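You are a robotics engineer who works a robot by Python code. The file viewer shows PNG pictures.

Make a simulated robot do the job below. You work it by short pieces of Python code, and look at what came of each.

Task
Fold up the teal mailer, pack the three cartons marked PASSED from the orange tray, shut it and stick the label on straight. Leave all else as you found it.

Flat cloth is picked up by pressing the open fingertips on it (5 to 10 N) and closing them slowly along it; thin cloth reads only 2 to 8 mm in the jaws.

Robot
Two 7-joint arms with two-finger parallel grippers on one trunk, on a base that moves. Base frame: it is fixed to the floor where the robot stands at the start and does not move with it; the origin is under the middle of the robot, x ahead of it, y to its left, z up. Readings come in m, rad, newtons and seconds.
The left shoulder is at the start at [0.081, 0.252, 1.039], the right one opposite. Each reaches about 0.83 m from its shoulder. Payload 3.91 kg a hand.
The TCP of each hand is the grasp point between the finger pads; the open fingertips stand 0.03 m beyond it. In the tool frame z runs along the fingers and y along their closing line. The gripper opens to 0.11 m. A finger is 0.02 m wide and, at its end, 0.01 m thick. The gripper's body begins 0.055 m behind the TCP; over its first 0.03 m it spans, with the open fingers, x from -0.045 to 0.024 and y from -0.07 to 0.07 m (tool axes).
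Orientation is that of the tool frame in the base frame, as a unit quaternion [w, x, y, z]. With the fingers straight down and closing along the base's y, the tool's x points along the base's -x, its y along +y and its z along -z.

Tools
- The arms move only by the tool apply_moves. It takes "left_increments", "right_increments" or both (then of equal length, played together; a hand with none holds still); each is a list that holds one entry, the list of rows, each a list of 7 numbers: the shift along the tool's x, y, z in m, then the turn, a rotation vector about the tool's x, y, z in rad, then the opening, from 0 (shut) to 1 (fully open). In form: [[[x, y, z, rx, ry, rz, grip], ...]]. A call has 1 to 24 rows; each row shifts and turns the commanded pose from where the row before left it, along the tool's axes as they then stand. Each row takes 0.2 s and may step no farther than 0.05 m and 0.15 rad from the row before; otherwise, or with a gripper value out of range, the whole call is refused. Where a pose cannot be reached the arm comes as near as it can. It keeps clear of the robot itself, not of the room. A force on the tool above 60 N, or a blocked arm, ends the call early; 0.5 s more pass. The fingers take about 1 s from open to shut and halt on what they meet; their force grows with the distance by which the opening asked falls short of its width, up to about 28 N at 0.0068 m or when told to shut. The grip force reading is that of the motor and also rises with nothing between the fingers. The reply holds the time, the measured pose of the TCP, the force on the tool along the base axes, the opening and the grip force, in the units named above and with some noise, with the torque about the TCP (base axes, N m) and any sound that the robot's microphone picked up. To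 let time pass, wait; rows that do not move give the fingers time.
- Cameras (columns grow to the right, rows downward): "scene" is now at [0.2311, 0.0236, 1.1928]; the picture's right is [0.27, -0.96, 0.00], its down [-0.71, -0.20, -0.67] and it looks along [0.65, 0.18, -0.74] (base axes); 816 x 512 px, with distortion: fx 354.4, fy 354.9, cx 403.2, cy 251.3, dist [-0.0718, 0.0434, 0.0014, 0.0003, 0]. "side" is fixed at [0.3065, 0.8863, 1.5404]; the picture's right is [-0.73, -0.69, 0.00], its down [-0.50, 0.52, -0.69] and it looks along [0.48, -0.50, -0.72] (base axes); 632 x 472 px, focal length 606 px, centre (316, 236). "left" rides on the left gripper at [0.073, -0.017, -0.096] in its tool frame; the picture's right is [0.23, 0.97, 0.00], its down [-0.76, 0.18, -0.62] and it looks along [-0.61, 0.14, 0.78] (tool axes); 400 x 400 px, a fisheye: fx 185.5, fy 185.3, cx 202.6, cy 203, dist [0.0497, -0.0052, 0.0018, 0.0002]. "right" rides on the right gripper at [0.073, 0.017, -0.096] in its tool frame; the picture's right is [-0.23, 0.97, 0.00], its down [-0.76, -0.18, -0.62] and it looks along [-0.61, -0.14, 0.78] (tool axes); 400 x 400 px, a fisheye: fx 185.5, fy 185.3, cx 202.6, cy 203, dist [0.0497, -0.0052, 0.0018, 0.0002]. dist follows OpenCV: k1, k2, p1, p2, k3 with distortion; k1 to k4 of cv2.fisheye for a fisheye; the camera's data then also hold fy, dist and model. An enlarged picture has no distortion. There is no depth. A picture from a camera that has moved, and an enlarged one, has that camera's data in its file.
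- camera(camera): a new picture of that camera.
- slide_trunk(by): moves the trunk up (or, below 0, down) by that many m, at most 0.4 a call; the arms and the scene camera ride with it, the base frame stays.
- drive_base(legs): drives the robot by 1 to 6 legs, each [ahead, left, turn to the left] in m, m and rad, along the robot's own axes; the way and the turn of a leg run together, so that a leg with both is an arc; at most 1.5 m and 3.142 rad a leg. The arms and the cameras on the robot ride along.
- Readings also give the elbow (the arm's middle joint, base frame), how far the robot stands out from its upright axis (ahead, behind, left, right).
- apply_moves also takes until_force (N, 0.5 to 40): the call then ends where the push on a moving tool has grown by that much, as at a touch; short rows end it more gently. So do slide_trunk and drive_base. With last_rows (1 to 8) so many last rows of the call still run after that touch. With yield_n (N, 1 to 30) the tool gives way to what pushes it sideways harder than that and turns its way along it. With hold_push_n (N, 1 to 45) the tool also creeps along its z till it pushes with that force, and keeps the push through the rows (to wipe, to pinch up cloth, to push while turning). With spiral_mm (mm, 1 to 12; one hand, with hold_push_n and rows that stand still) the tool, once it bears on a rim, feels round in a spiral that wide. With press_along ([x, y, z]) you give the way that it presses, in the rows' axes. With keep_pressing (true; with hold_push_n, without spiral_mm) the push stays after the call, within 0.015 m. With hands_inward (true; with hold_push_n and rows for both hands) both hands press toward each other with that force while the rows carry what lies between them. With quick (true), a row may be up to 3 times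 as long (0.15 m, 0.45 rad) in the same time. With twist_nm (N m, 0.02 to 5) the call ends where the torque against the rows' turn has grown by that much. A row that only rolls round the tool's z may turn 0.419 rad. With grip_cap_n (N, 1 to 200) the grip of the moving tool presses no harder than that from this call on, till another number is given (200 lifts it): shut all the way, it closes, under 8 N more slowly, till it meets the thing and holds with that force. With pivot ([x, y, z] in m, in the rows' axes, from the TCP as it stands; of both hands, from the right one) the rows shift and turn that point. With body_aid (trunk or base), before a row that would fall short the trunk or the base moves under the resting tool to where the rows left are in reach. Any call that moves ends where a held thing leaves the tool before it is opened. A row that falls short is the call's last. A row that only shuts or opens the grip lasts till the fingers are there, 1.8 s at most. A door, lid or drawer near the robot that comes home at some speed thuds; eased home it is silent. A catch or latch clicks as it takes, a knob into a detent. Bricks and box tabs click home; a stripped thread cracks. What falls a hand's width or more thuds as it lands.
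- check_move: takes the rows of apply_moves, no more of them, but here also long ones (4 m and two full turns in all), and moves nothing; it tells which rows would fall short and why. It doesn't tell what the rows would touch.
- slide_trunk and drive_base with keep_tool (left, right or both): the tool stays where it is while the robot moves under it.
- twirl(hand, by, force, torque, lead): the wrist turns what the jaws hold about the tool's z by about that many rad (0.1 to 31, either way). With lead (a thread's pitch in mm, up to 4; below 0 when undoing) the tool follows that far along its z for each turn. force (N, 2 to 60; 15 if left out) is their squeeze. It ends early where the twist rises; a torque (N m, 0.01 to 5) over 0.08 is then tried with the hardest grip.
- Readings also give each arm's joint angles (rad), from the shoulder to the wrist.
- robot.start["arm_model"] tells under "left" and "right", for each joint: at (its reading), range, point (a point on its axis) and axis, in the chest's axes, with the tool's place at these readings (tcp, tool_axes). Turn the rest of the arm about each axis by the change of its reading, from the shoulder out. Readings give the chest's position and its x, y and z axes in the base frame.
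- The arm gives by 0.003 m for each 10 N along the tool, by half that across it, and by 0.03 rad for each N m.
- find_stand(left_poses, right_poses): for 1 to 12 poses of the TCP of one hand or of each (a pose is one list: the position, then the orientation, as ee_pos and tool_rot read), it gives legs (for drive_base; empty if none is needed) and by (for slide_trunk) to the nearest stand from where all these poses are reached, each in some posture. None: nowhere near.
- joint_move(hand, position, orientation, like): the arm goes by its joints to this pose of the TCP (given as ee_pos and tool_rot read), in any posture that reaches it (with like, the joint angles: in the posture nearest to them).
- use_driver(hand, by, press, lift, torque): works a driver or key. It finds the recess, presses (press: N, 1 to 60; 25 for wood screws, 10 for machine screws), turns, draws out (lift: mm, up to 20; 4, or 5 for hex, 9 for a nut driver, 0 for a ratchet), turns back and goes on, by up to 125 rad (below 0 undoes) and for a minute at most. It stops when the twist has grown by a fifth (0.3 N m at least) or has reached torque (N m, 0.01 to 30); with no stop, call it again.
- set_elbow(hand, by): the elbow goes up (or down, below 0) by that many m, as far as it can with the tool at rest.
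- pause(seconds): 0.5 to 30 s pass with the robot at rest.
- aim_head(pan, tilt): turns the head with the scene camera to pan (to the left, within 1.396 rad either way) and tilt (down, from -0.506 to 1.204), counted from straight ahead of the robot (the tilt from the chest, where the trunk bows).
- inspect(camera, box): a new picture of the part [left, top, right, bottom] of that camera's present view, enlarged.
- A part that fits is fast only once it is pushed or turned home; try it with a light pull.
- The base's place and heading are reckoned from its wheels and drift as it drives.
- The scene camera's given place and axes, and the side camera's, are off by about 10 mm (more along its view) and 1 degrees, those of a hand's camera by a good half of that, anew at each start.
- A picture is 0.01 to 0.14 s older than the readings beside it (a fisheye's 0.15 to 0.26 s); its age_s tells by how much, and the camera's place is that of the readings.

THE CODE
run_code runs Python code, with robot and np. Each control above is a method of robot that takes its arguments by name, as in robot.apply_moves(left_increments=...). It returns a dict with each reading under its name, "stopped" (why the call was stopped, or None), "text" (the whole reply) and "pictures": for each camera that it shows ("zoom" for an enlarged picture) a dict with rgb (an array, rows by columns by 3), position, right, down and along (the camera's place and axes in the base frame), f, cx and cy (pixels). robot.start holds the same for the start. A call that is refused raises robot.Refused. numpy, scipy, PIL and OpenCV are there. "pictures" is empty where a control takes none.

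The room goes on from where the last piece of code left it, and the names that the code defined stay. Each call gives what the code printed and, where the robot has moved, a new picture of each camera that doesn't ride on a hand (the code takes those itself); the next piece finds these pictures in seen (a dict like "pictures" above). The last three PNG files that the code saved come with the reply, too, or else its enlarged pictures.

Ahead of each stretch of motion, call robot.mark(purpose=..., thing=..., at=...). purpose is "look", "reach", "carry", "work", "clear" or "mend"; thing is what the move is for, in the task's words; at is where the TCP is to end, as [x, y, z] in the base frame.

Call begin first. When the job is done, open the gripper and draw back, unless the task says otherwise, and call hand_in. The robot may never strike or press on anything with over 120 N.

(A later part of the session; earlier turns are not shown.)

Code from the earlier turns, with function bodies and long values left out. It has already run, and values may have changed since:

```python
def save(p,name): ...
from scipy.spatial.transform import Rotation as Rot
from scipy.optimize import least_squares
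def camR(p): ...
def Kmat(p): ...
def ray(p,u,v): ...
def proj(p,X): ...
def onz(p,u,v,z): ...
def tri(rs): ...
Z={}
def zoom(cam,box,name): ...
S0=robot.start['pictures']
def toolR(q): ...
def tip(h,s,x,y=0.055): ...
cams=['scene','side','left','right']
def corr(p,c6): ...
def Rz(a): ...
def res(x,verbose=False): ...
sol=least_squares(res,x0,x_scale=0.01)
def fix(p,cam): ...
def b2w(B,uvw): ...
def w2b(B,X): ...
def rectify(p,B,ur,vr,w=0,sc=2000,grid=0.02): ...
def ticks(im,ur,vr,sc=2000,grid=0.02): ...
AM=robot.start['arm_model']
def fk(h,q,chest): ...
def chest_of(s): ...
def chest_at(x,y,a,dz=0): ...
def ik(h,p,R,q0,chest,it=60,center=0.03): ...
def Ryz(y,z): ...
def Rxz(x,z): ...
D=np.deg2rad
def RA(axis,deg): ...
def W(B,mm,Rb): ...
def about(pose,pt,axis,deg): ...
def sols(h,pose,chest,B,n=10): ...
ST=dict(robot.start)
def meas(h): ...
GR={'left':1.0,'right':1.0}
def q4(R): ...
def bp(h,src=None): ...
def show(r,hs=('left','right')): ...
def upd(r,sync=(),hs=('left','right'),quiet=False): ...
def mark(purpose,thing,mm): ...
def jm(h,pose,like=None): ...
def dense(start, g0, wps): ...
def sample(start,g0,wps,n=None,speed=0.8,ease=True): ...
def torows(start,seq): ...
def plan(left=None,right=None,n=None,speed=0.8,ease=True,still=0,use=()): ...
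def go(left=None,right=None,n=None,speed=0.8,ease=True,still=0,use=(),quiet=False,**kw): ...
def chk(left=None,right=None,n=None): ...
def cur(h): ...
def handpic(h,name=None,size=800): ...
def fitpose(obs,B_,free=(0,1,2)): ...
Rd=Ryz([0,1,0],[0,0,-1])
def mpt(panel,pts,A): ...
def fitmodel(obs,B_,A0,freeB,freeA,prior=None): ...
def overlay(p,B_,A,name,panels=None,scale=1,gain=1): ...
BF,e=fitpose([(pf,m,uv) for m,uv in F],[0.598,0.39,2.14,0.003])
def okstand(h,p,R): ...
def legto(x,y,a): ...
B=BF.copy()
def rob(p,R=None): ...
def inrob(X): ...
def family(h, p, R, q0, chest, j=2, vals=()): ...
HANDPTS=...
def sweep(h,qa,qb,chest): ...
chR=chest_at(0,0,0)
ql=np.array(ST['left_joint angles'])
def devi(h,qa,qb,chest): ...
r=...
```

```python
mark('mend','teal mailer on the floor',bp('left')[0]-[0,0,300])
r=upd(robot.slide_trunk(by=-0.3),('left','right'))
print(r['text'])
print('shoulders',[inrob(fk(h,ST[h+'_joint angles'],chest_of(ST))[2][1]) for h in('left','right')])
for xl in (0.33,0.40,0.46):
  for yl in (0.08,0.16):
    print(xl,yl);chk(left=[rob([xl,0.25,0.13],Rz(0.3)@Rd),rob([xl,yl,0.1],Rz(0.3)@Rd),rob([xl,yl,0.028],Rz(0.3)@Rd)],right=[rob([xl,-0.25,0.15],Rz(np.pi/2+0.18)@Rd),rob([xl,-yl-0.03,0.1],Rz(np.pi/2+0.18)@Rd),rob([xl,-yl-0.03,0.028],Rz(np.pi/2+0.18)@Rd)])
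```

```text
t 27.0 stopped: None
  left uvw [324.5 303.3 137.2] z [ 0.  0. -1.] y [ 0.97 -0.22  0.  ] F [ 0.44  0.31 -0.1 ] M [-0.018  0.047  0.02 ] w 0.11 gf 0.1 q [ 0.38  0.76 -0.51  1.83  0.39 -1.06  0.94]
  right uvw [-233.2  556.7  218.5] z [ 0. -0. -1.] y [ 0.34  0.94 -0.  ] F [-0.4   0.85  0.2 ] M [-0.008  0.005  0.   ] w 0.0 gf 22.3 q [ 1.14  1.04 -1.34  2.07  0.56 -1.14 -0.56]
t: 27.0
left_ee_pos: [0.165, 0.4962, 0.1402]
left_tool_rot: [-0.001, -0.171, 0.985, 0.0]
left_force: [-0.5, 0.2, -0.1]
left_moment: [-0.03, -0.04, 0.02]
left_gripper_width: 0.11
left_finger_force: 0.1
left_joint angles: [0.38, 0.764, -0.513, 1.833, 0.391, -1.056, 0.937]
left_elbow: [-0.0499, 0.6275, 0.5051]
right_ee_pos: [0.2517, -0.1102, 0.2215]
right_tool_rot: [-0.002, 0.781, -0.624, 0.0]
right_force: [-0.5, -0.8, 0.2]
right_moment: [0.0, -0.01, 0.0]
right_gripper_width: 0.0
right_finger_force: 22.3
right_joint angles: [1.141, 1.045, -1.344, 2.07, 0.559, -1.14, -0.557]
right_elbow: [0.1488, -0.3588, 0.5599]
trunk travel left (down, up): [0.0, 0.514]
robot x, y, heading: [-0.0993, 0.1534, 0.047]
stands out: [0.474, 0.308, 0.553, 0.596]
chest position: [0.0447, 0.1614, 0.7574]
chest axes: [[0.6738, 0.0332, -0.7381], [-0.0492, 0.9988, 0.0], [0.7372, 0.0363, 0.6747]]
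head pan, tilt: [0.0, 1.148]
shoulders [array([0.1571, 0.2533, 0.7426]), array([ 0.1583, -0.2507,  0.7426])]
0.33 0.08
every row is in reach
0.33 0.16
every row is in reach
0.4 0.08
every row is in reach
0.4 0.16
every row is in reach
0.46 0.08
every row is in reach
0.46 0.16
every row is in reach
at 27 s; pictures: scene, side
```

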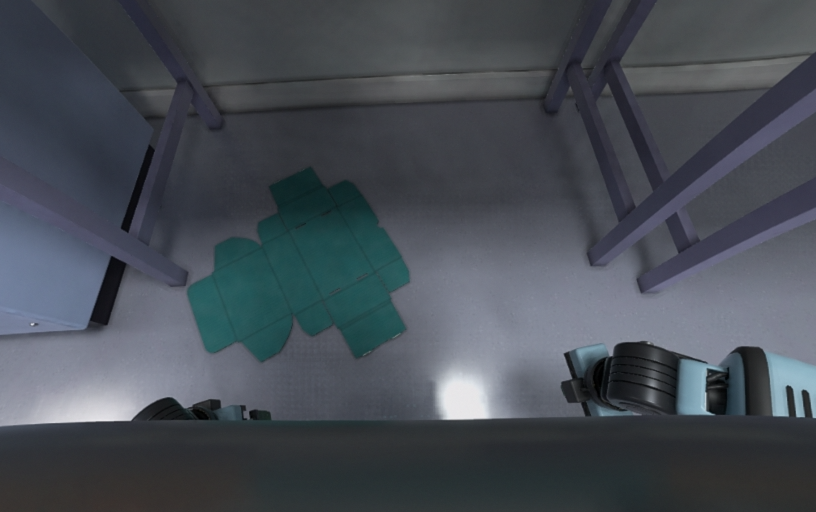

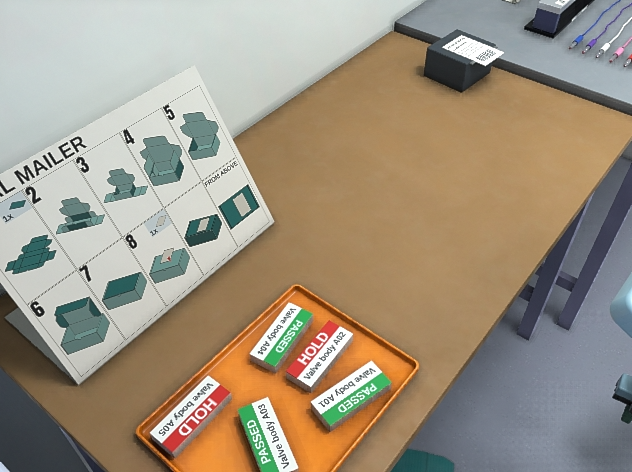

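```python
stand=np.array([-0.048,0.42,0.2])
def atstand(mm,Rb):
    X,R=W(B,mm,Rb);return Rz(-stand[2])@(X-[stand[0],stand[1],0]),Rz(-stand[2])@R
RL=Ryz([1,0,0],[0,0,-1]);RR_=Ryz([0,1,0],[0,0,-1])
pl=atstand([335,55,120],RL);pr=atstand([110,135,120],RR_);print(pl[0],pr[0])
mark('mend','tuck flap of the teal mailer',[335,55,120])
r=go(left=[rob(*pl)],right=[rob(*pr)])
print(inrob(r['left_elbow']),inrob(r['right_elbow']),r['stands out'],inrob(seen['scene']['position']))
r=upd(robot.drive_base(legs=[legto(*stand)]),('left','right'))
print(r['robot x, y, heading'])
handpic('left');handpic('right')
```

```text
[0.4517 0.1316 0.123 ] [ 0.4582 -0.1071  0.123 ]
rows 9 t 29.7 stopped: None
  left uvw [ 68.9 253.2 120.9] z [-0. -0. -1.] y [ 0.99 -0.16 -0.  ] F [ 0.77  0.46 -0.7 ] M [-0.036 -0.001 -0.04 ] w 0.11 gf 0.1 q [ 0.92  0.18 -0.67  1.37  0.2  -1.33  0.98]
  right uvw [-143.3  366.5  120.6] z [ 0.  0. -1.] y [0.15 0.99 0.  ] F [ 0.15 -0.33  0.9 ] M [-0.016 -0.025 -0.02 ] w 0.0 gf 22.1 q [ 1.33  0.35 -1.38  1.31  0.62 -1.15 -0.86]
  >> left joints allow a turn about the tool's z of: [5.061, -1.396] | right joints allow a turn about the tool's z of: [3.665, -2.618]
[0.2108 0.2956 0.4161] [ 0.319  -0.3402  0.4627] [0.519, 0.308, 0.37, 0.412] [0.313  0.0016 0.8533]
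t 32.6 stopped: None
  left uvw [327.4  57.  119. ] z [ 0.  0. -1.] y [ 1.   -0.01  0.  ] F [-0.35 -0.73 -0.6 ] M [-0.031  0.008 -0.01 ] w 0.11 gf 0.0 q [ 0.92  0.18 -0.67  1.37  0.2  -1.33  0.98]
  right uvw [100.1 136.1 120.5] z [ 0.  0. -1.] y [0.01 1.   0.  ] F [-0.18 -0.84 -1.2 ] M [ 0.017 -0.011  0.03 ] w 0.0 gf 21.7 q [ 1.33  0.35 -1.38  1.31  0.62 -1.15 -0.86]
[-0.0456, 0.4154, 0.196]
at 33 s; pictures: scene, side, left.png, right.png
```

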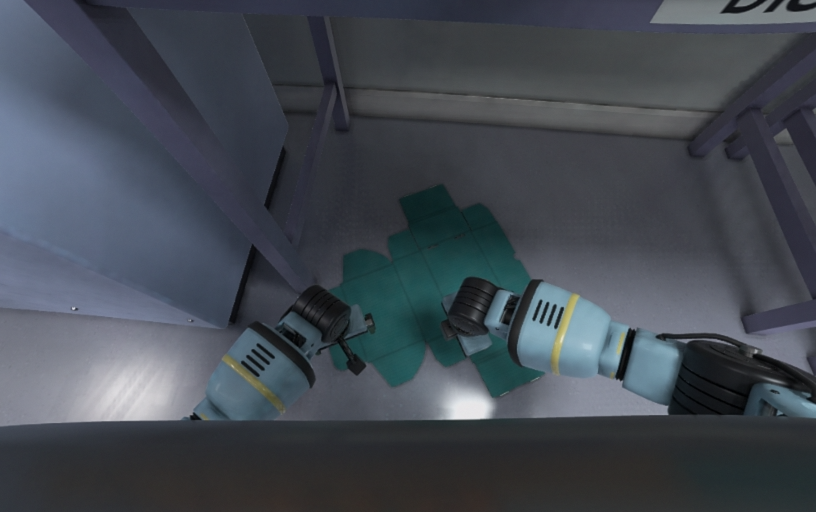

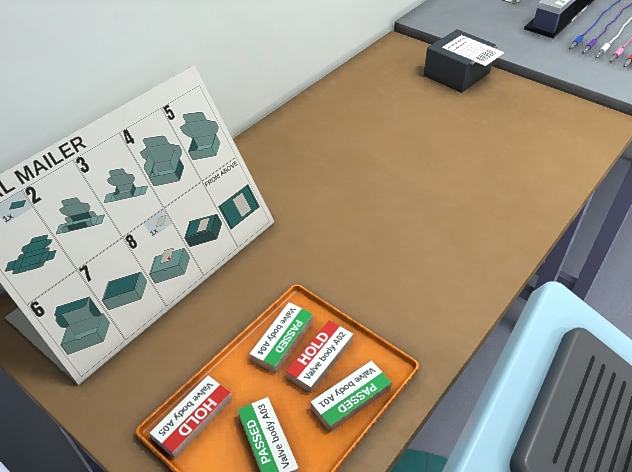

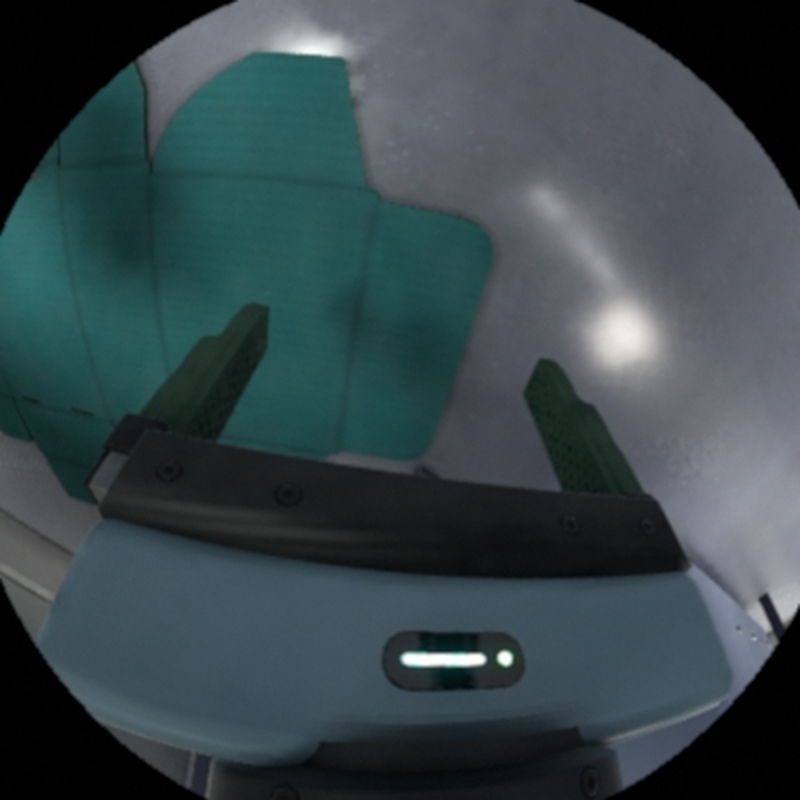

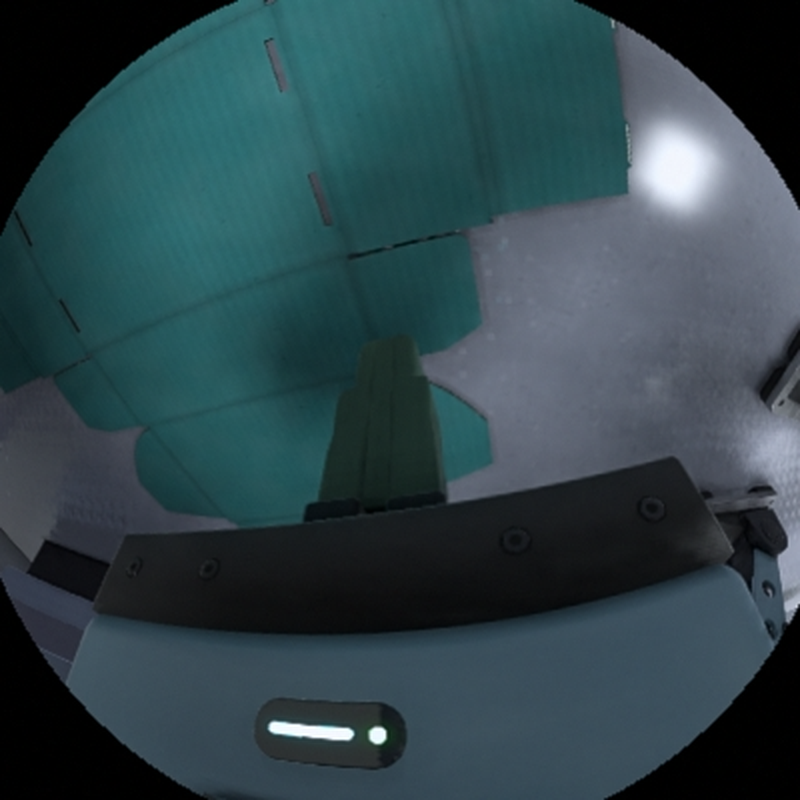

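```python
def h2(u,v): return ((u+0.5)/2-0.5,(v+0.5)/2-0.5)
LO=[((268,176.5),(345,58)),((218,176.3),(252,52)),((157,105.5),(152,171)),((300,105),(380,193)),((-39,-109.3),(31,401)),((39,-109.3),(82,412)),((300,-105),(340,454))]
RO=[((-39,109.3),(275,66)),((39,109.3),(320,199)),((75.9,113.5),(349,258)),((75,197.5),(493,221)),((68,282.6),(628,193)),((138,182),(482,322)),((218,176.3),(488,420)),((268,176.5),(493,463)),((39,-109.3),(70,316)),((-39,-109.3),(24,229)),((75.9,-113.5),(90,358)),((157,-105.5),(146,428))]
Z['L1']=Z['left'];Z['R1']=Z['right']
FT=[('left',tip('left',-1,0.01),(268,307)),('left',tip('left',-1,-0.01),(267,350)),('left',tip('left',1,0.01),(541,359)),('left',tip('left',1,-0.01),(525,392)),
    ('right',tip('right',1,0.01),(539,309)),('right',tip('right',1,-0.01),(541,355)),('right',tip('right',-1,0.01),(251,372)),('right',tip('right',-1,-0.01),(272,407))]
xs=sol.x.copy()
def res2(y,verbose=False):
    x=y[:-4];Bq=y[-4:];r=list(res(x));C={c:x[4+6*i:10+6*i] for i,c in enumerate(cams)};E=[]
    for h,O,k in(('left',LO,'L1'),('right',RO,'R1')):
        p=corr(Z[k],C[h])
        for m,uv in O: e=proj(p,b2w(Bq,[m[0]/1000,m[1]/1000,0]))[0]-h2(*uv);r+=list(e/1.0);E.append(e)
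    for h,X,uv in FT: e=proj(corr(S0[h],C[h]),X)[0]-h2(*uv);r+=list(e/1.5);E.append(e)
    if verbose: print(np.round(E,1).tolist())
    return np.array(r+[(Bq[3]-0.003)/0.002])
s2=least_squares(res2,np.r_[xs,BF],x_scale=0.01);res2(s2.x,True)
print(s2.cost,s2.x[:4],s2.x[-4:],BF)
CC={c:s2.x[4+6*i:10+6*i] for i,c in enumerate(cams)};print(CC)
B=s2.x[-4:].copy()
overlay(fix(Z['L1'],'left'),B,{},'a',scale=2,gain=1.5)
zoom('scene',[290,170,570,410],'b');overlay(fix(Z['b'],'scene'),B,{},'b',gain=1.6)
print(bp('left'),bp('right'))
```

```text
[[0.6, -0.7], [1.1, -0.4], [-0.4, 0.7], [0.6, -0.3], [1.0, -0.5], [1.0, 0.1], [-0.1, 1.6], [0.0, -1.2], [-0.3, -0.6], [-1.0, -0.5], [-0.5, 0.3], [0.0, -0.6], [0.0, 1.4], [-0.1, 0.1], [0.3, 0.3], [-0.4, -0.3], [-0.7, -0.4], [0.2, -1.3], [1.5, 0.0], [0.7, -0.6], [0.6, 0.1], [-1.0, -0.4], [-2.0, 1.9], [-1.0, -0.1], [-0.8, 0.4], [1.3, -0.4], [1.3, 1.2]]
33.22127799719555 [0.6035 0.1445 0.0829 0.7801] [0.5932 0.389  2.1443 0.0021] [0.5953 0.3861 2.1393 0.003 ]
{'scene': array([ 0.0043,  0.0056, -0.    ,  0.0069, -0.0113,  0.0153]), 'side': array([-0.0017,  0.0004, -0.0135,  0.0016, -0.0114,  0.0049]), 'left': array([ 0.0003, -0.0005, -0.0011,  0.0061, -0.0028,  0.0111]), 'right': array([ 0.0048, -0.0023,  0.0076,  0.0041,  0.0004,  0.0078])}
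(array([324.1397,  55.1453, 119.9053]), array([[ 0.0123,  0.9999,  0.    ],
       [ 0.9999, -0.0123,  0.    ],
       [ 0.    ,  0.    , -1.    ]])) (array([ 97.1923, 135.4385, 121.4053]), array([[-0.9999,  0.0115,  0.0018],
       [ 0.0115,  0.9999,  0.0009],
       [-0.0018,  0.001 , -1.    ]]))
at 33 s; pictures: a.png, b.png
```

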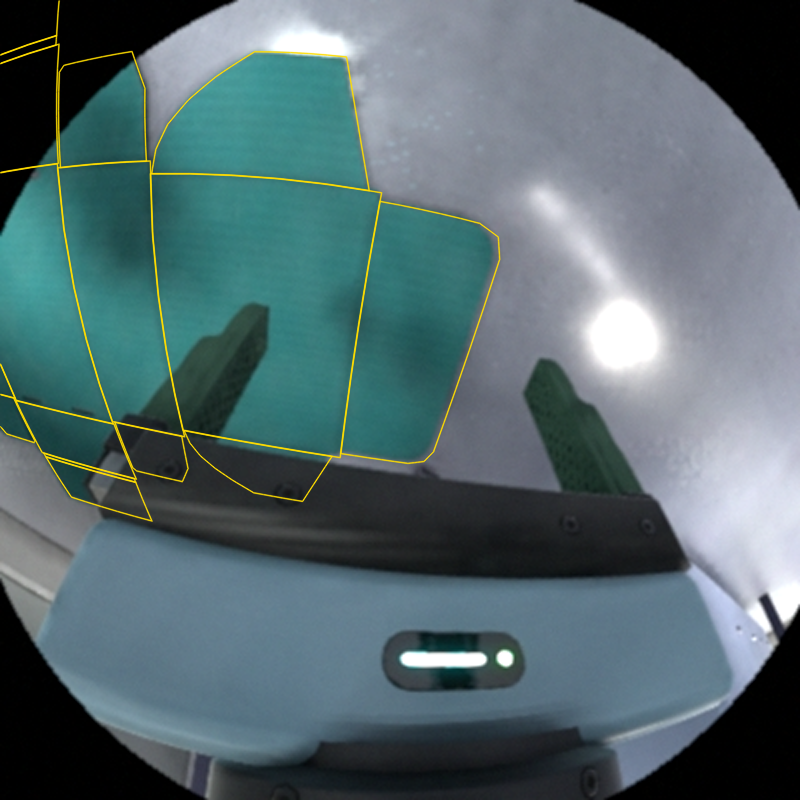

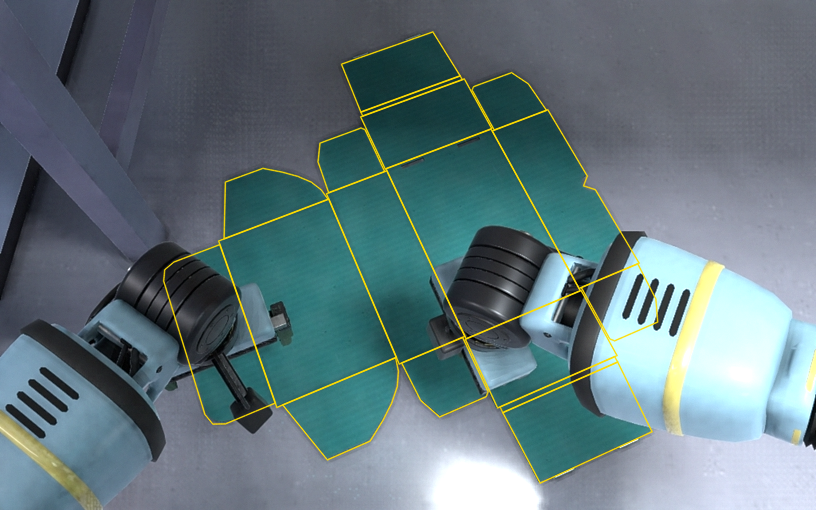

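```python
RLs=RA([0,1,0],2.6)@RL
def tcp_from(pt,R,loc): return np.array(pt,float)-R@np.array(loc,float)
Bin=[0,55,30]
pL=tcp_from([381,55,-3],RLs,Bin)
chk(left=[(pL,RLs)],right=[([115,125,28],RR_)])
mark('mend','teal mailer on the floor',[115,125,30])
r=go(left=[(pL+[0,0,10],RLs,1.0)],right=[([115,125,37],RR_,0.45)],still=2,use=('left','right'))
r=go(right=[([115,125,24],RR_)],n=5,ease=False,until_force=6)
```

```text
every row is in reach
rows 6 t 34.4 stopped: None
  left uvw [326.2  54.6  41. ] z [-0.04  0.   -1.  ] y [ 1.   -0.   -0.04] F [0.07 0.67 0.4 ] M [-0.011 -0.017 -0.01 ] w 0.11 gf 0.2 q [ 0.99  0.09 -0.65  0.95  0.22 -1.    0.9 ]
  right uvw [116.9 124.7  38. ] z [ 0. -0. -1.] y [-0.  1. -0.] F [ 0.81 -0.04  0.5 ] M [ 0.044  0.031 -0.01 ] w 0.0494 gf 0.0 q [ 1.3   0.08 -1.38  0.73  0.64 -0.86 -1.04]
  >> left joints allow a turn about the tool's z of: [4.887, -1.396] | right joints allow a turn about the tool's z of: [4.189, -2.094]
rows 5 t 35.8 stopped: stopped in row 4 (right hand): the force on the tool changed by as much as was asked; the commanded pose now lies on the row's line, as far along as the tool got
  right uvw [115.8 124.   31.5] z [-0. -0. -1.] y [-0.  1. -0.] F [-1.57 -0.77  0.8 ] M [0.025 0.02  0.02 ] w 0.0494 gf 0.1 q [ 1.3   0.05 -1.37  0.67  0.65 -0.83 -1.08]
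  >> right joints allow a turn about the tool's z of: [4.363, -2.094] | stopped in row 4 (right hand): the force on the tool changed by as much as was asked; the commanded pose now lies on the row's line, as far along as the tool got
at 36 s; pictures: scene, side
```

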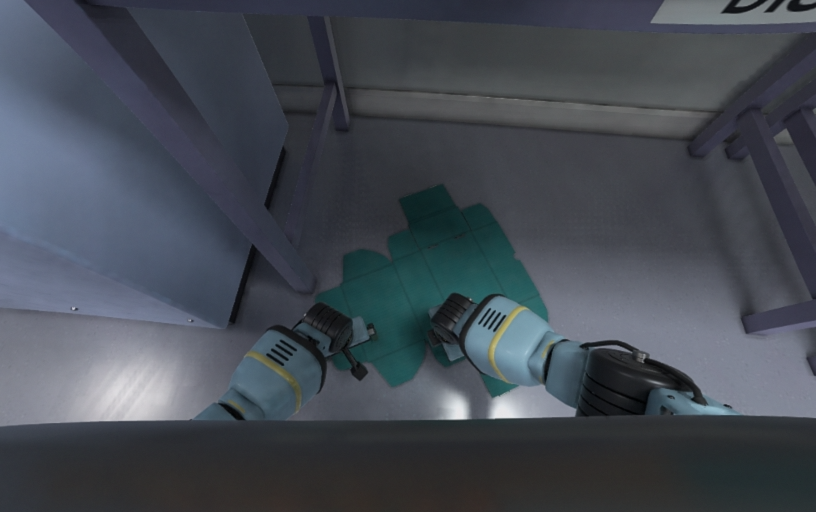

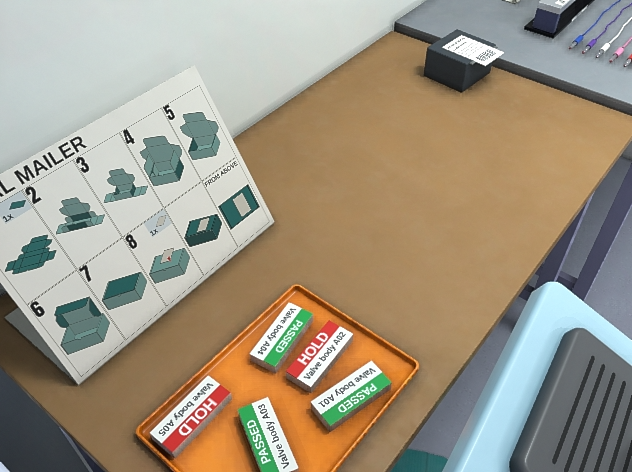

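```python
def hold(h,N,rows=4,keep=True):
    r=robot.apply_moves(**{h+'_increments':[[[0,0,0,0,0,0,GR[h]]]*rows]},hold_push_n=N,keep_pressing=keep);return upd(r,(h,),(h,))
r=hold('right',18)
mark('mend','tuck flap of the teal mailer',pL)
r=go(left=[(pL+[0,0,-4],RLs)],n=7,ease=False,until_force=3)
show(r)
```

```text
t 36.9 stopped: None
  right uvw [116.  123.9  31.3] z [ 0.  0. -1.] y [-0.  1.  0.] F [-1.75  4.11 15.2 ] M [0.066 0.065 0.06 ] w 0.0499 gf 0.0 q [ 1.3   0.04 -1.37  0.66  0.65 -0.83 -1.08]
  >> right joints allow a turn about the tool's z of: [4.538, -2.094]
rows 7 t 38.9 stopped: stopped in row 7 (left hand): the force on the tool changed by as much as was asked; the commanded pose now lies on the row's line, as far along as the tool got
  left uvw [324.7  54.   31.2] z [-0.04 -0.   -1.  ] y [ 1.   -0.   -0.04] F [-0.2   0.25 -0.1 ] M [0. 0. 0.] w 0.11 gf 0.1 q [ 1.01  0.06 -0.65  0.86  0.22 -0.94  0.89]
  >> left joints allow a turn about the tool's z of: [4.538, -1.396] | stopped in row 7 (left hand): the force on the tool changed by as much as was asked; the commanded pose now lies on the row's line, as far along as the tool got
t 38.9 stopped: stopped in row 7 (left hand): the force on the tool changed by as much as was asked; the commanded pose now lies on the row's line, as far along as the tool got
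  left uvw [324.7  54.   31.2] z [-0.04 -0.   -1.  ] y [ 1.   -0.   -0.04] F [-0.2   0.25 -0.1 ] M [0. 0. 0.] w 0.11 gf 0.1 q [ 1.01  0.06 -0.65  0.86  0.22 -0.94  0.89]
  right uvw [116.  123.8  31.3] z [ 0.  0. -1.] y [-0.  1.  0.] F [-1.6   7.11 19.9 ] M [0.108 0.038 0.03 ] w 0.0499 gf 0.1 q [ 1.3   0.04 -1.37  0.65  0.66 -0.83 -1.08]
  >> left joints allow a turn about the tool's z of: [4.538, -1.396] | stopped in row 7 (left hand): the force on the tool changed by as much as was asked; the commanded pose now lies on the row's line, as far along as the tool got
at 39 s; pictures: scene, side
```

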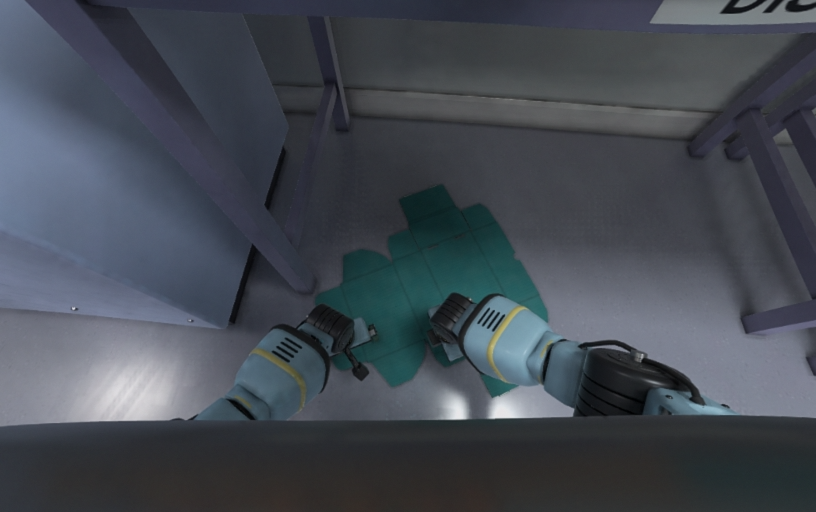

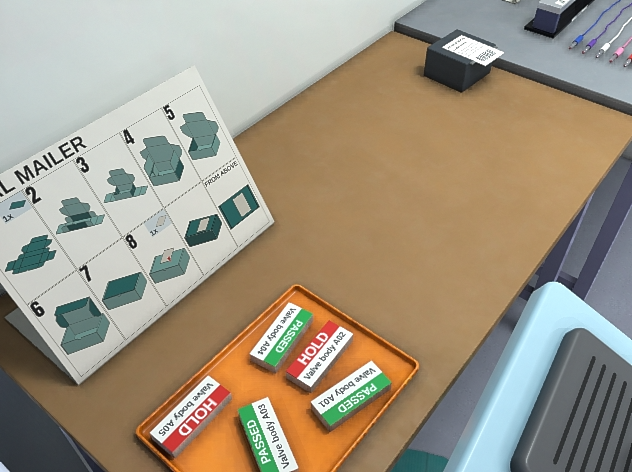

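```python
B[3]=0.0034
p0=cur('left')[0]
r=go(left=[(p0+[-11,0,-0.4],RLs)],n=8,ease=False,until_force=5)
r=upd(robot.pause(seconds=0.5))
zoom('left',[200,130,330,260],'a');handpic('left')
```

```text
rows 8 t 40.2 stopped: stopped in row 4 (left hand): the force on the tool changed by as much as was asked; the commanded pose now lies on the row's line, as far along as the tool got
  left uvw [320.4  55.3  28.9] z [-0.04  0.   -1.  ] y [ 1.   -0.   -0.04] F [-0.84  0.54  1.2 ] M [-0.021 -0.106  0.01 ] w 0.1099 gf 0.1 q [ 1.02  0.05 -0.65  0.84  0.22 -0.94  0.89]
  >> left joints allow a turn about the tool's z of: [4.538, -1.396] | stopped in row 4 (left hand): the force on the tool changed by as much as was asked; the commanded pose now lies on the row's line, as far along as the tool got
t 40.7 stopped: None
  left uvw [320.5  55.2  28.9] z [-0.04  0.   -1.  ] y [ 1.   -0.   -0.04] F [-0.4   0.85  2.3 ] M [-0.029 -0.1    0.02 ] w 0.1099 gf 0.1 q [ 1.02  0.05 -0.65  0.84  0.22 -0.94  0.89]
  right uvw [116.  123.8  30. ] z [ 0.  0. -1.] y [-0.  1.  0.] F [-1.9   6.82 19.9 ] M [0.085 0.076 0.04 ] w 0.0499 gf 0.2 q [ 1.3   0.04 -1.37  0.65  0.66 -0.83 -1.08]
at 41 s; pictures: scene, side, a.png, left.png
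```

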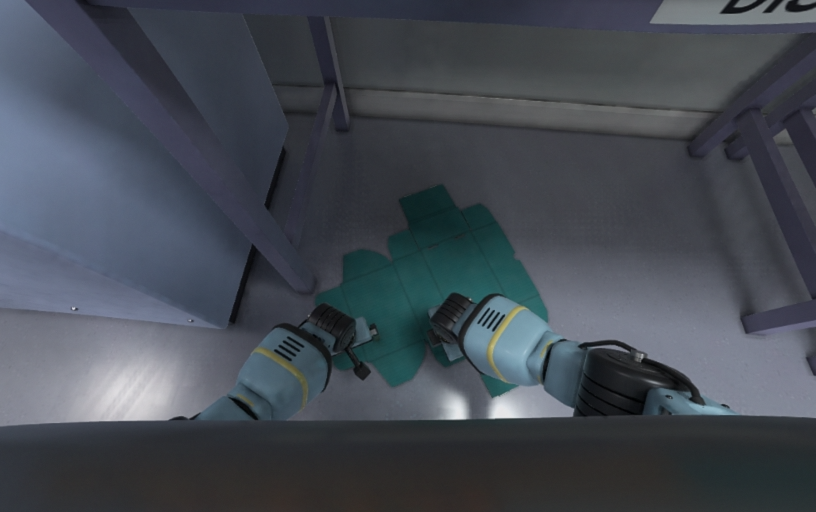

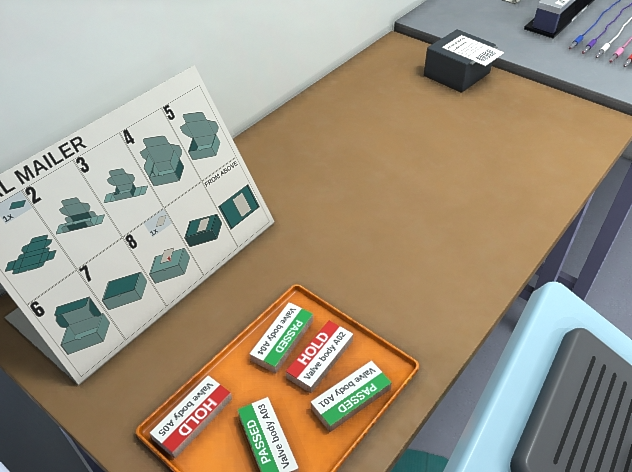

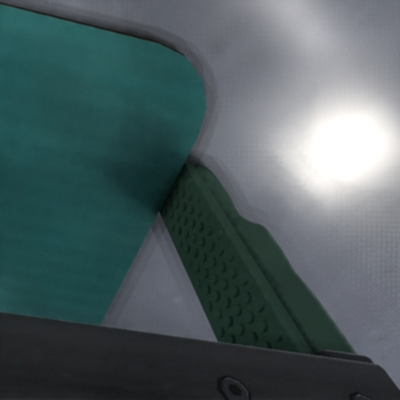

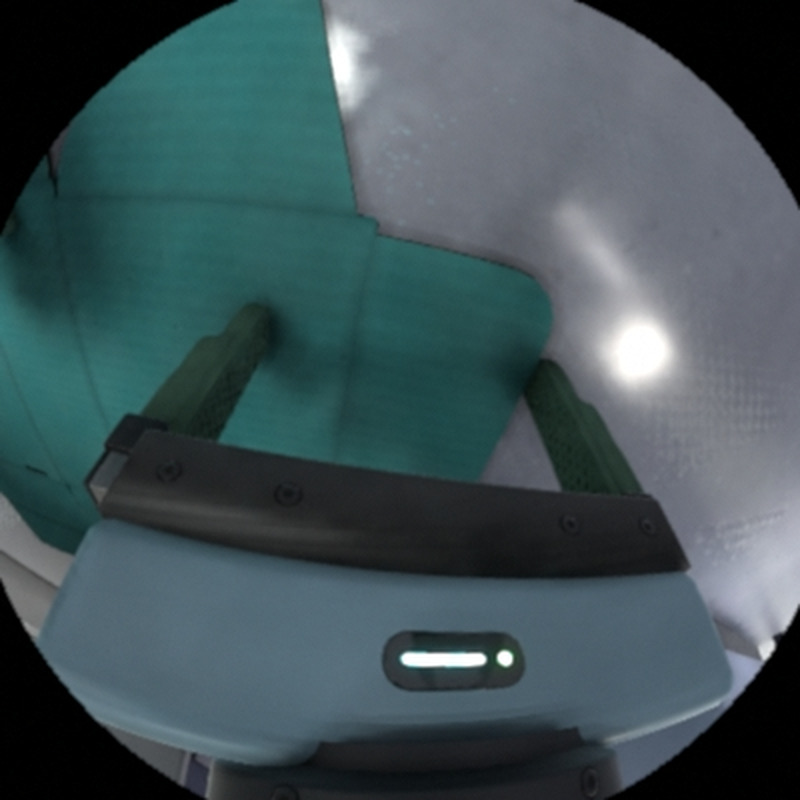

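```python
pE=bp('left')[0];print(pE,cur('left')[0])
r=go(left=[(cur('left')[0]+[-2.0,0,0.3],RLs)],n=2,ease=False,still=3)
```

```text
[320.5048  55.2314  28.9   ] [320.4208  55.2857  28.9   ]
rows 5 t 41.8 stopped: None
  left uvw [320.3  55.1  28.7] z [-0.03  0.   -1.  ] y [ 1.   -0.   -0.03] F [2.79 0.82 2.8 ] M [-0.029 -0.303  0.05 ] w 0.11 gf 0.0 q [ 1.02  0.05 -0.65  0.84  0.22 -0.94  0.89]
  >> left joints allow a turn about the tool's z of: [4.538, -1.396]
at 42 s; pictures: scene, side
```

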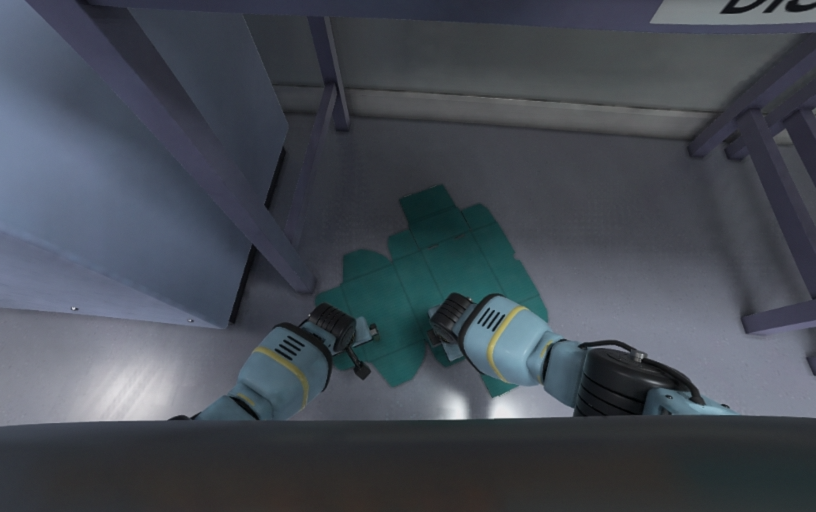

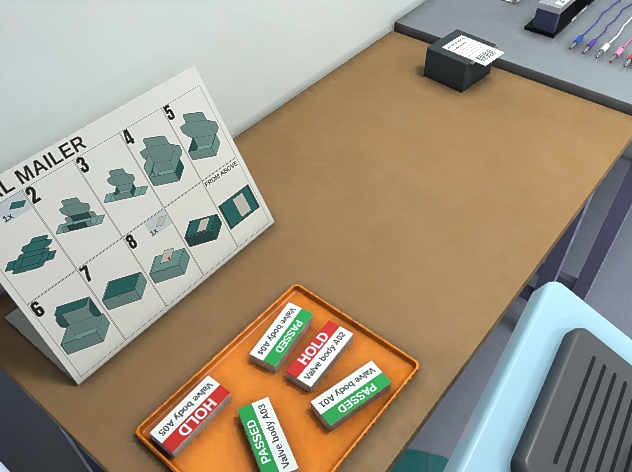

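```python
pE=np.array([320.4,55.2,28.9])
def scoop_pt(th,R=74,d=3.5): t=D(th);return pE+[(R-d)*np.cos(t)-R+1.0*np.sin(t),0,(R-d)*np.sin(t)]
r=go(left=[(scoop_pt(0)+[0,0,0.3],RLs)],n=1,ease=False,still=1,quiet=True)
r=go(left=[(scoop_pt(t),RLs) for t in(3,8,14,21,28,35)],n=10,still=3)
show(r,('right',))
handpic('left');zoom('scene',[270,230,450,400],'a')
```

```text
rows 13 t 45.1 stopped: None
  left uvw [314.9  53.8  68.8] z [-0.03 -0.   -1.  ] y [ 1.   -0.01 -0.03] F [12.22 -3.01  1.5 ] M [-0.095 -0.498 -0.15 ] w 0.11 gf 0.7 q [ 0.96  0.1  -0.65  1.09  0.19 -1.12  0.93]
  >> left joints allow a turn about the tool's z of: [4.887, -1.222]
t 45.1 stopped: None
  right uvw [114.2 123.8  29.7] z [-0.01  0.   -1.  ] y [0. 1. 0.] F [-2.78  5.84 18.9 ] M [ 0.027  0.042 -0.1  ] w 0.0499 gf 0.2 q [ 1.3   0.04 -1.37  0.65  0.65 -0.83 -1.08]
  >> left joints allow a turn about the tool's z of: [4.887, -1.222]
at 45 s; pictures: scene, side, left.png, a.png
```

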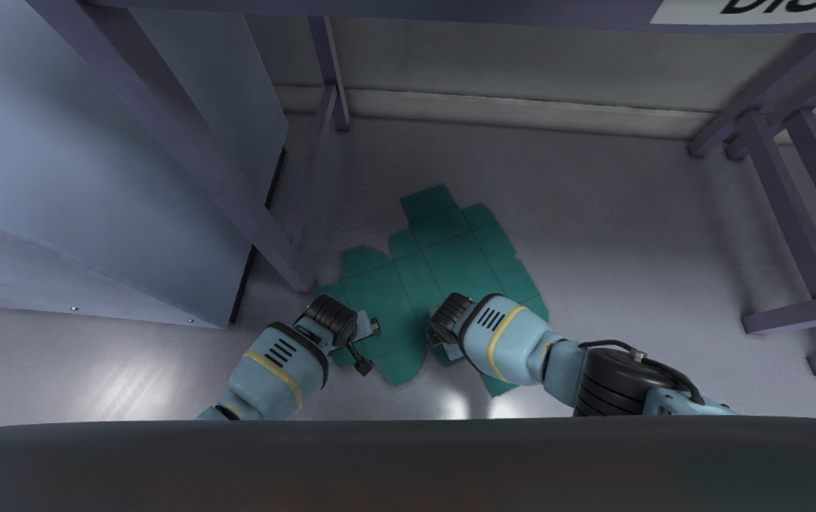

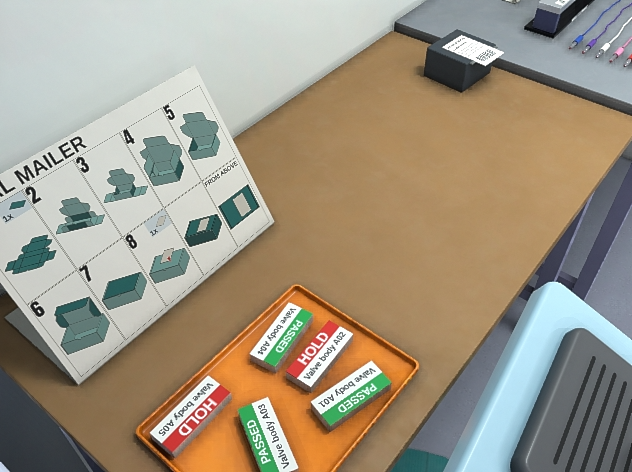

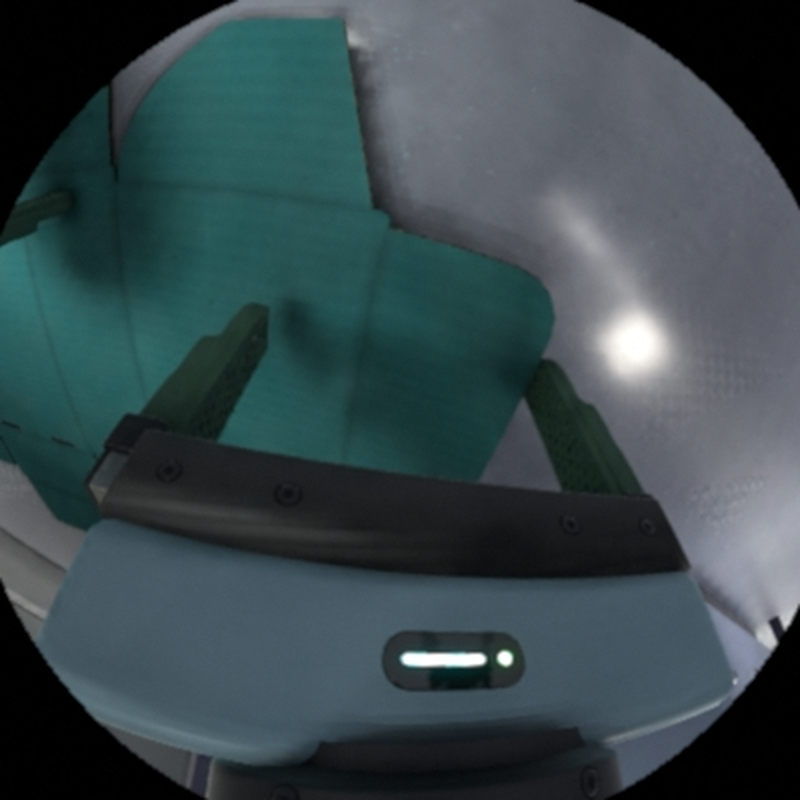

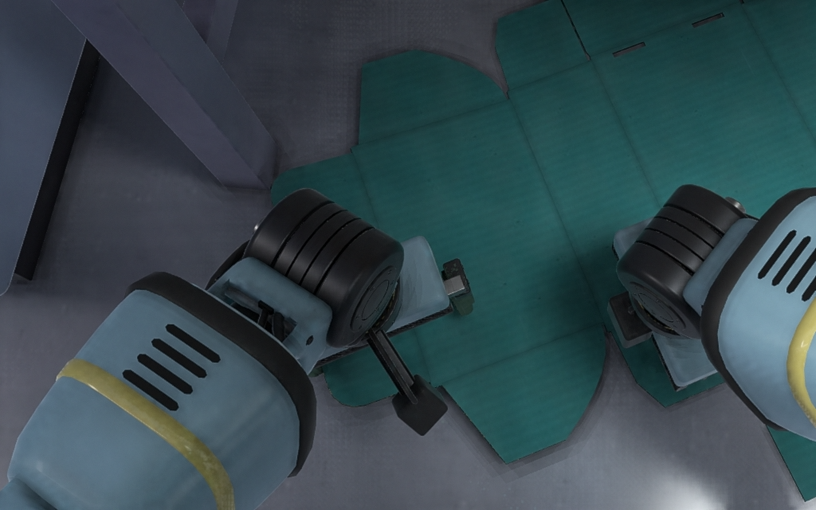

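```python
pL_=fix(Z['left'],'left');pa=fix(Z['a'],'scene')
obs=[(pL_,'lid',(300,105),h2(389,214)),(pL_,'dL',(268,176.5),h2(346,17)),(pL_,'dL',(218,176.3),h2(228,19)),(pL_,'lid',(157,105.5),h2(117,180)),(pL_,'base',(39,-109.3),h2(62,441)),(pL_,'base',(-39,-109.3),h2(11,425)),
(pa,'dL',(268,176.5),(507,462)),(pa,'dL',(218,176.3),(568,440)),(pa,'lid',(157,105.5),(607,332)),(pa,'lid',(300,105),(440,388)),(pa,'lid',(300,-105),(352,149)),(pa,'dR',(268,-176.5),(362,65)),(pa,'lid',(157,-105.5),(509,97)),(pa,'base',(39,-109.3),(629,50)),(pa,'base',(-39,-109.3),(708,19)),(pa,'base',(75.9,-113.5),(589,57))]
B1,A1=fitmodel(obs,B,{},(0,1,2),['lid','K'],prior=10)
print(B,B1)
p,R=bp('left');print('tip',p+R@np.array(Bin),'cmd',cur('left')[0])
for t in (0,3,6,10): print(t,mpt('tuck',(374,55,-1.5),dict(A1,tuck=t)))
```

```text
B [0.5946 0.3876 2.1398 0.0034] {'lid': 13.3, 'K': -3.6} sd [0.    0.    0.001 1.174 0.71 ] res [[-1, -1], [-1, 0], [-1, 0], [1, -1], [0, 1], [-1, 0], [1, 3], [1, 0], [-3, -7], [-5, 0], [0, -1], [1, 1], [0, 3], [1, -1], [1, 0], [1, 2]]
[0.5932 0.389  2.1443 0.0034] [0.5946 0.3876 2.1398 0.0034]
tip [369.0937  53.3209  37.2848] cmd [304.7238  55.2     69.3371]
0 [[370.7588  55.      29.8751]]
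3 [[370.014   55.      33.6771]]
6 [[369.0713  55.      37.4348]]
10 [[367.5108  55.      42.3586]]
at 45 s; pictures: none, as the robot has not moved
```

```python
tipc=cur('left')[0]+RLs@np.array(Bin)
def Lp(tip_,tilt): R=RA([0,1,0],tilt)@RL;return (tcp_from(tip_,R,Bin),R)
chk(left=[Lp(tipc,-16)])
r=go(left=[Lp(tipc,-7),Lp(tipc,-16)],n=7,still=3)
show(r,('right',));p,R=bp('left');print('tip',p+R@np.array(Bin),tipc)
handpic('left');zoom('scene',[270,230,450,400],'a')
```

```text
every row is in reach
rows 10 t 47.2 stopped: None
  left uvw [298.7  54.2  50.3] z [ 0.27 -0.   -0.96] y [ 0.96 -0.    0.27] F [-1.28  0.23  0.1 ] M [-0.031  0.008  0.01 ] w 0.11 gf 0.1 q [ 1.17 -0.13 -0.72  0.59  0.   -1.18  1.08]
  >> left joints allow a turn about the tool's z of: [4.363, -2.094]
t 47.2 stopped: None
  right uvw [113.7 123.7  29.7] z [-0.01  0.   -1.  ] y [0. 1. 0.] F [-3.23  4.95 18.3 ] M [ 0.021  0.07  -0.1  ] w 0.0499 gf 0.4 q [ 1.3   0.04 -1.37  0.65  0.65 -0.83 -1.08]
  >> left joints allow a turn about the tool's z of: [4.363, -2.094]
tip [359.8343  54.1109  36.4002] [358.3063  55.2     36.8731]
at 47 s; pictures: scene, side, left.png, a.png
```

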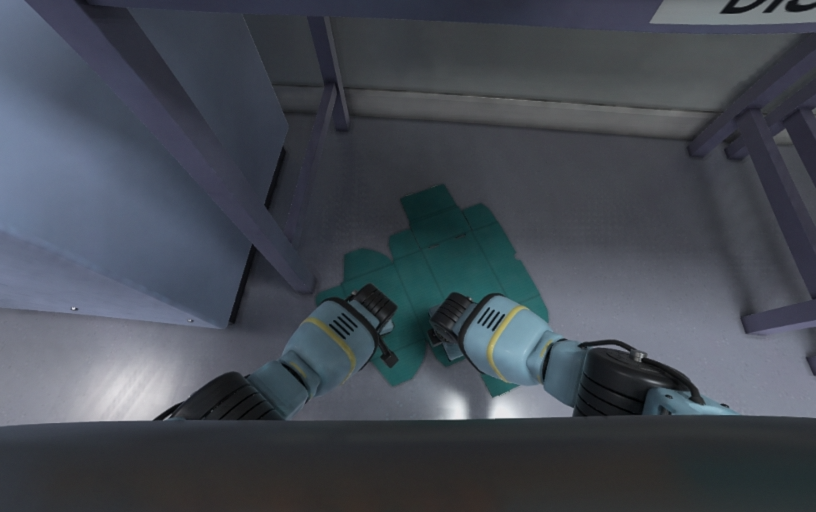

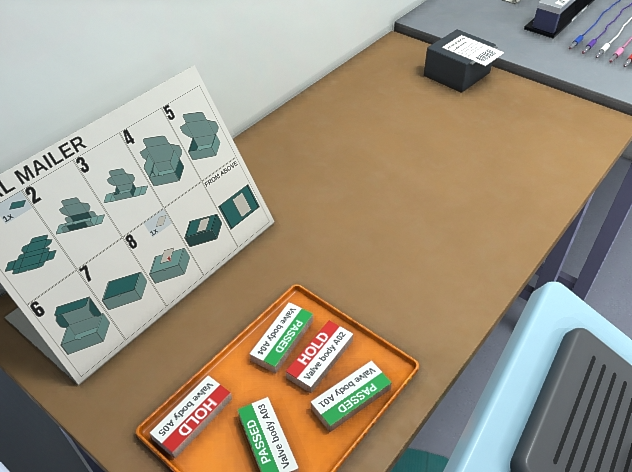

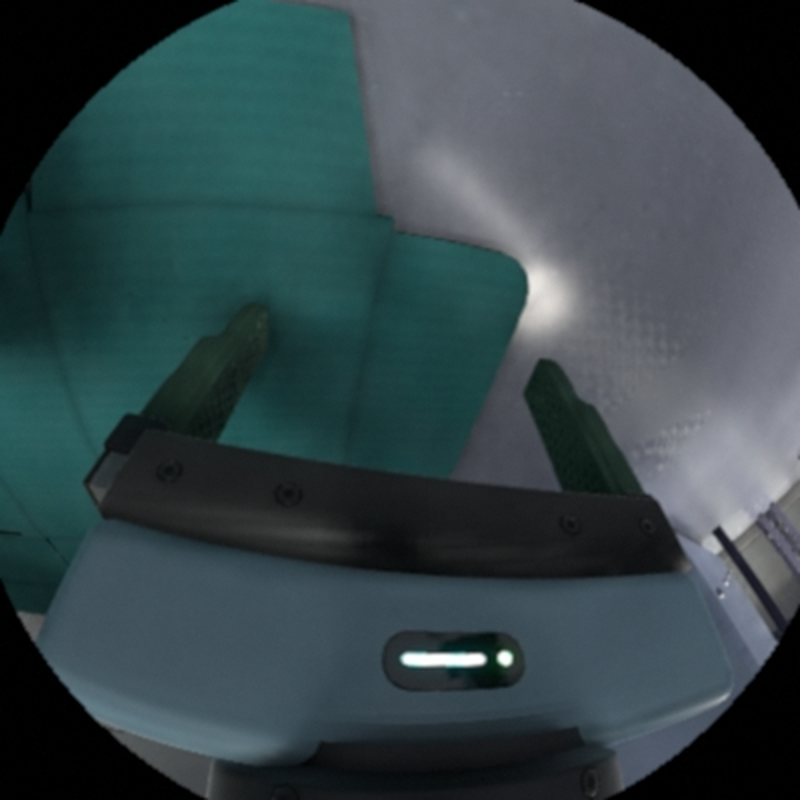

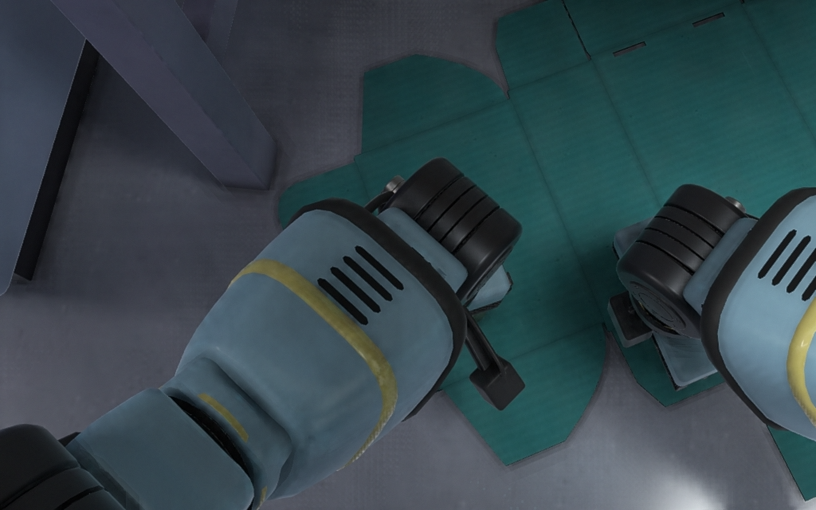

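```python
mark('mend','tuck flap of the teal mailer',[320,55,29])
r=go(left=[Lp([378,55,22],-4),Lp([380,55,1.5],2.6)],n=7,quiet=True)
r=go(left=[Lp([379,55,-4.5],2.6)],n=4,ease=False,until_force=3)
p0=cur('left')[0]
r=go(left=[(p0+[-11,0,-0.4],RLs)],n=8,ease=False,until_force=5)
p,R=bp('left');print('tip',p+R@np.array(Bin))
zoom('left',[200,130,330,260],'a')
```

```text
rows 4 t 50.5 stopped: stopped in row 4 (left hand): the force on the tool changed by as much as was asked; the commanded pose now lies on the row's line, as far along as the tool got
  left uvw [326.8  55.3  29.4] z [-0.05  0.   -1.  ] y [ 1.   -0.   -0.05] F [ 0.3   0.28 -0.4 ] M [-0.002 -0.022  0.03 ] w 0.11 gf 0.0 q [ 1.    0.06 -0.62  0.87  0.22 -0.95  0.87]
  >> left joints allow a turn about the tool's z of: [4.538, -1.396] | stopped in row 4 (left hand): the force on the tool changed by as much as was asked; the commanded pose now lies on the row's line, as far along as the tool got
rows 8 t 51.8 stopped: stopped in row 4 (left hand): the force on the tool changed by as much as was asked; the commanded pose now lies on the row's line, as far along as the tool got
  left uvw [324.7  54.7  30. ] z [-0.04 -0.   -1.  ] y [ 1.    0.   -0.04] F [-0.5  -0.03  1.9 ] M [-0.01  -0.089  0.   ] w 0.1099 gf 0.0 q [ 1.    0.05 -0.62  0.86  0.2  -0.95  0.87]
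  >> left joints allow a turn about the tool's z of: [4.538, -1.396] | stopped in row 4 (left hand): the force on the tool changed by as much as was asked; the commanded pose now lies on the row's line, as far along as the tool got
tip [378.4349  54.6776  -2.1669]
at 52 s; pictures: scene, side, a.png
```

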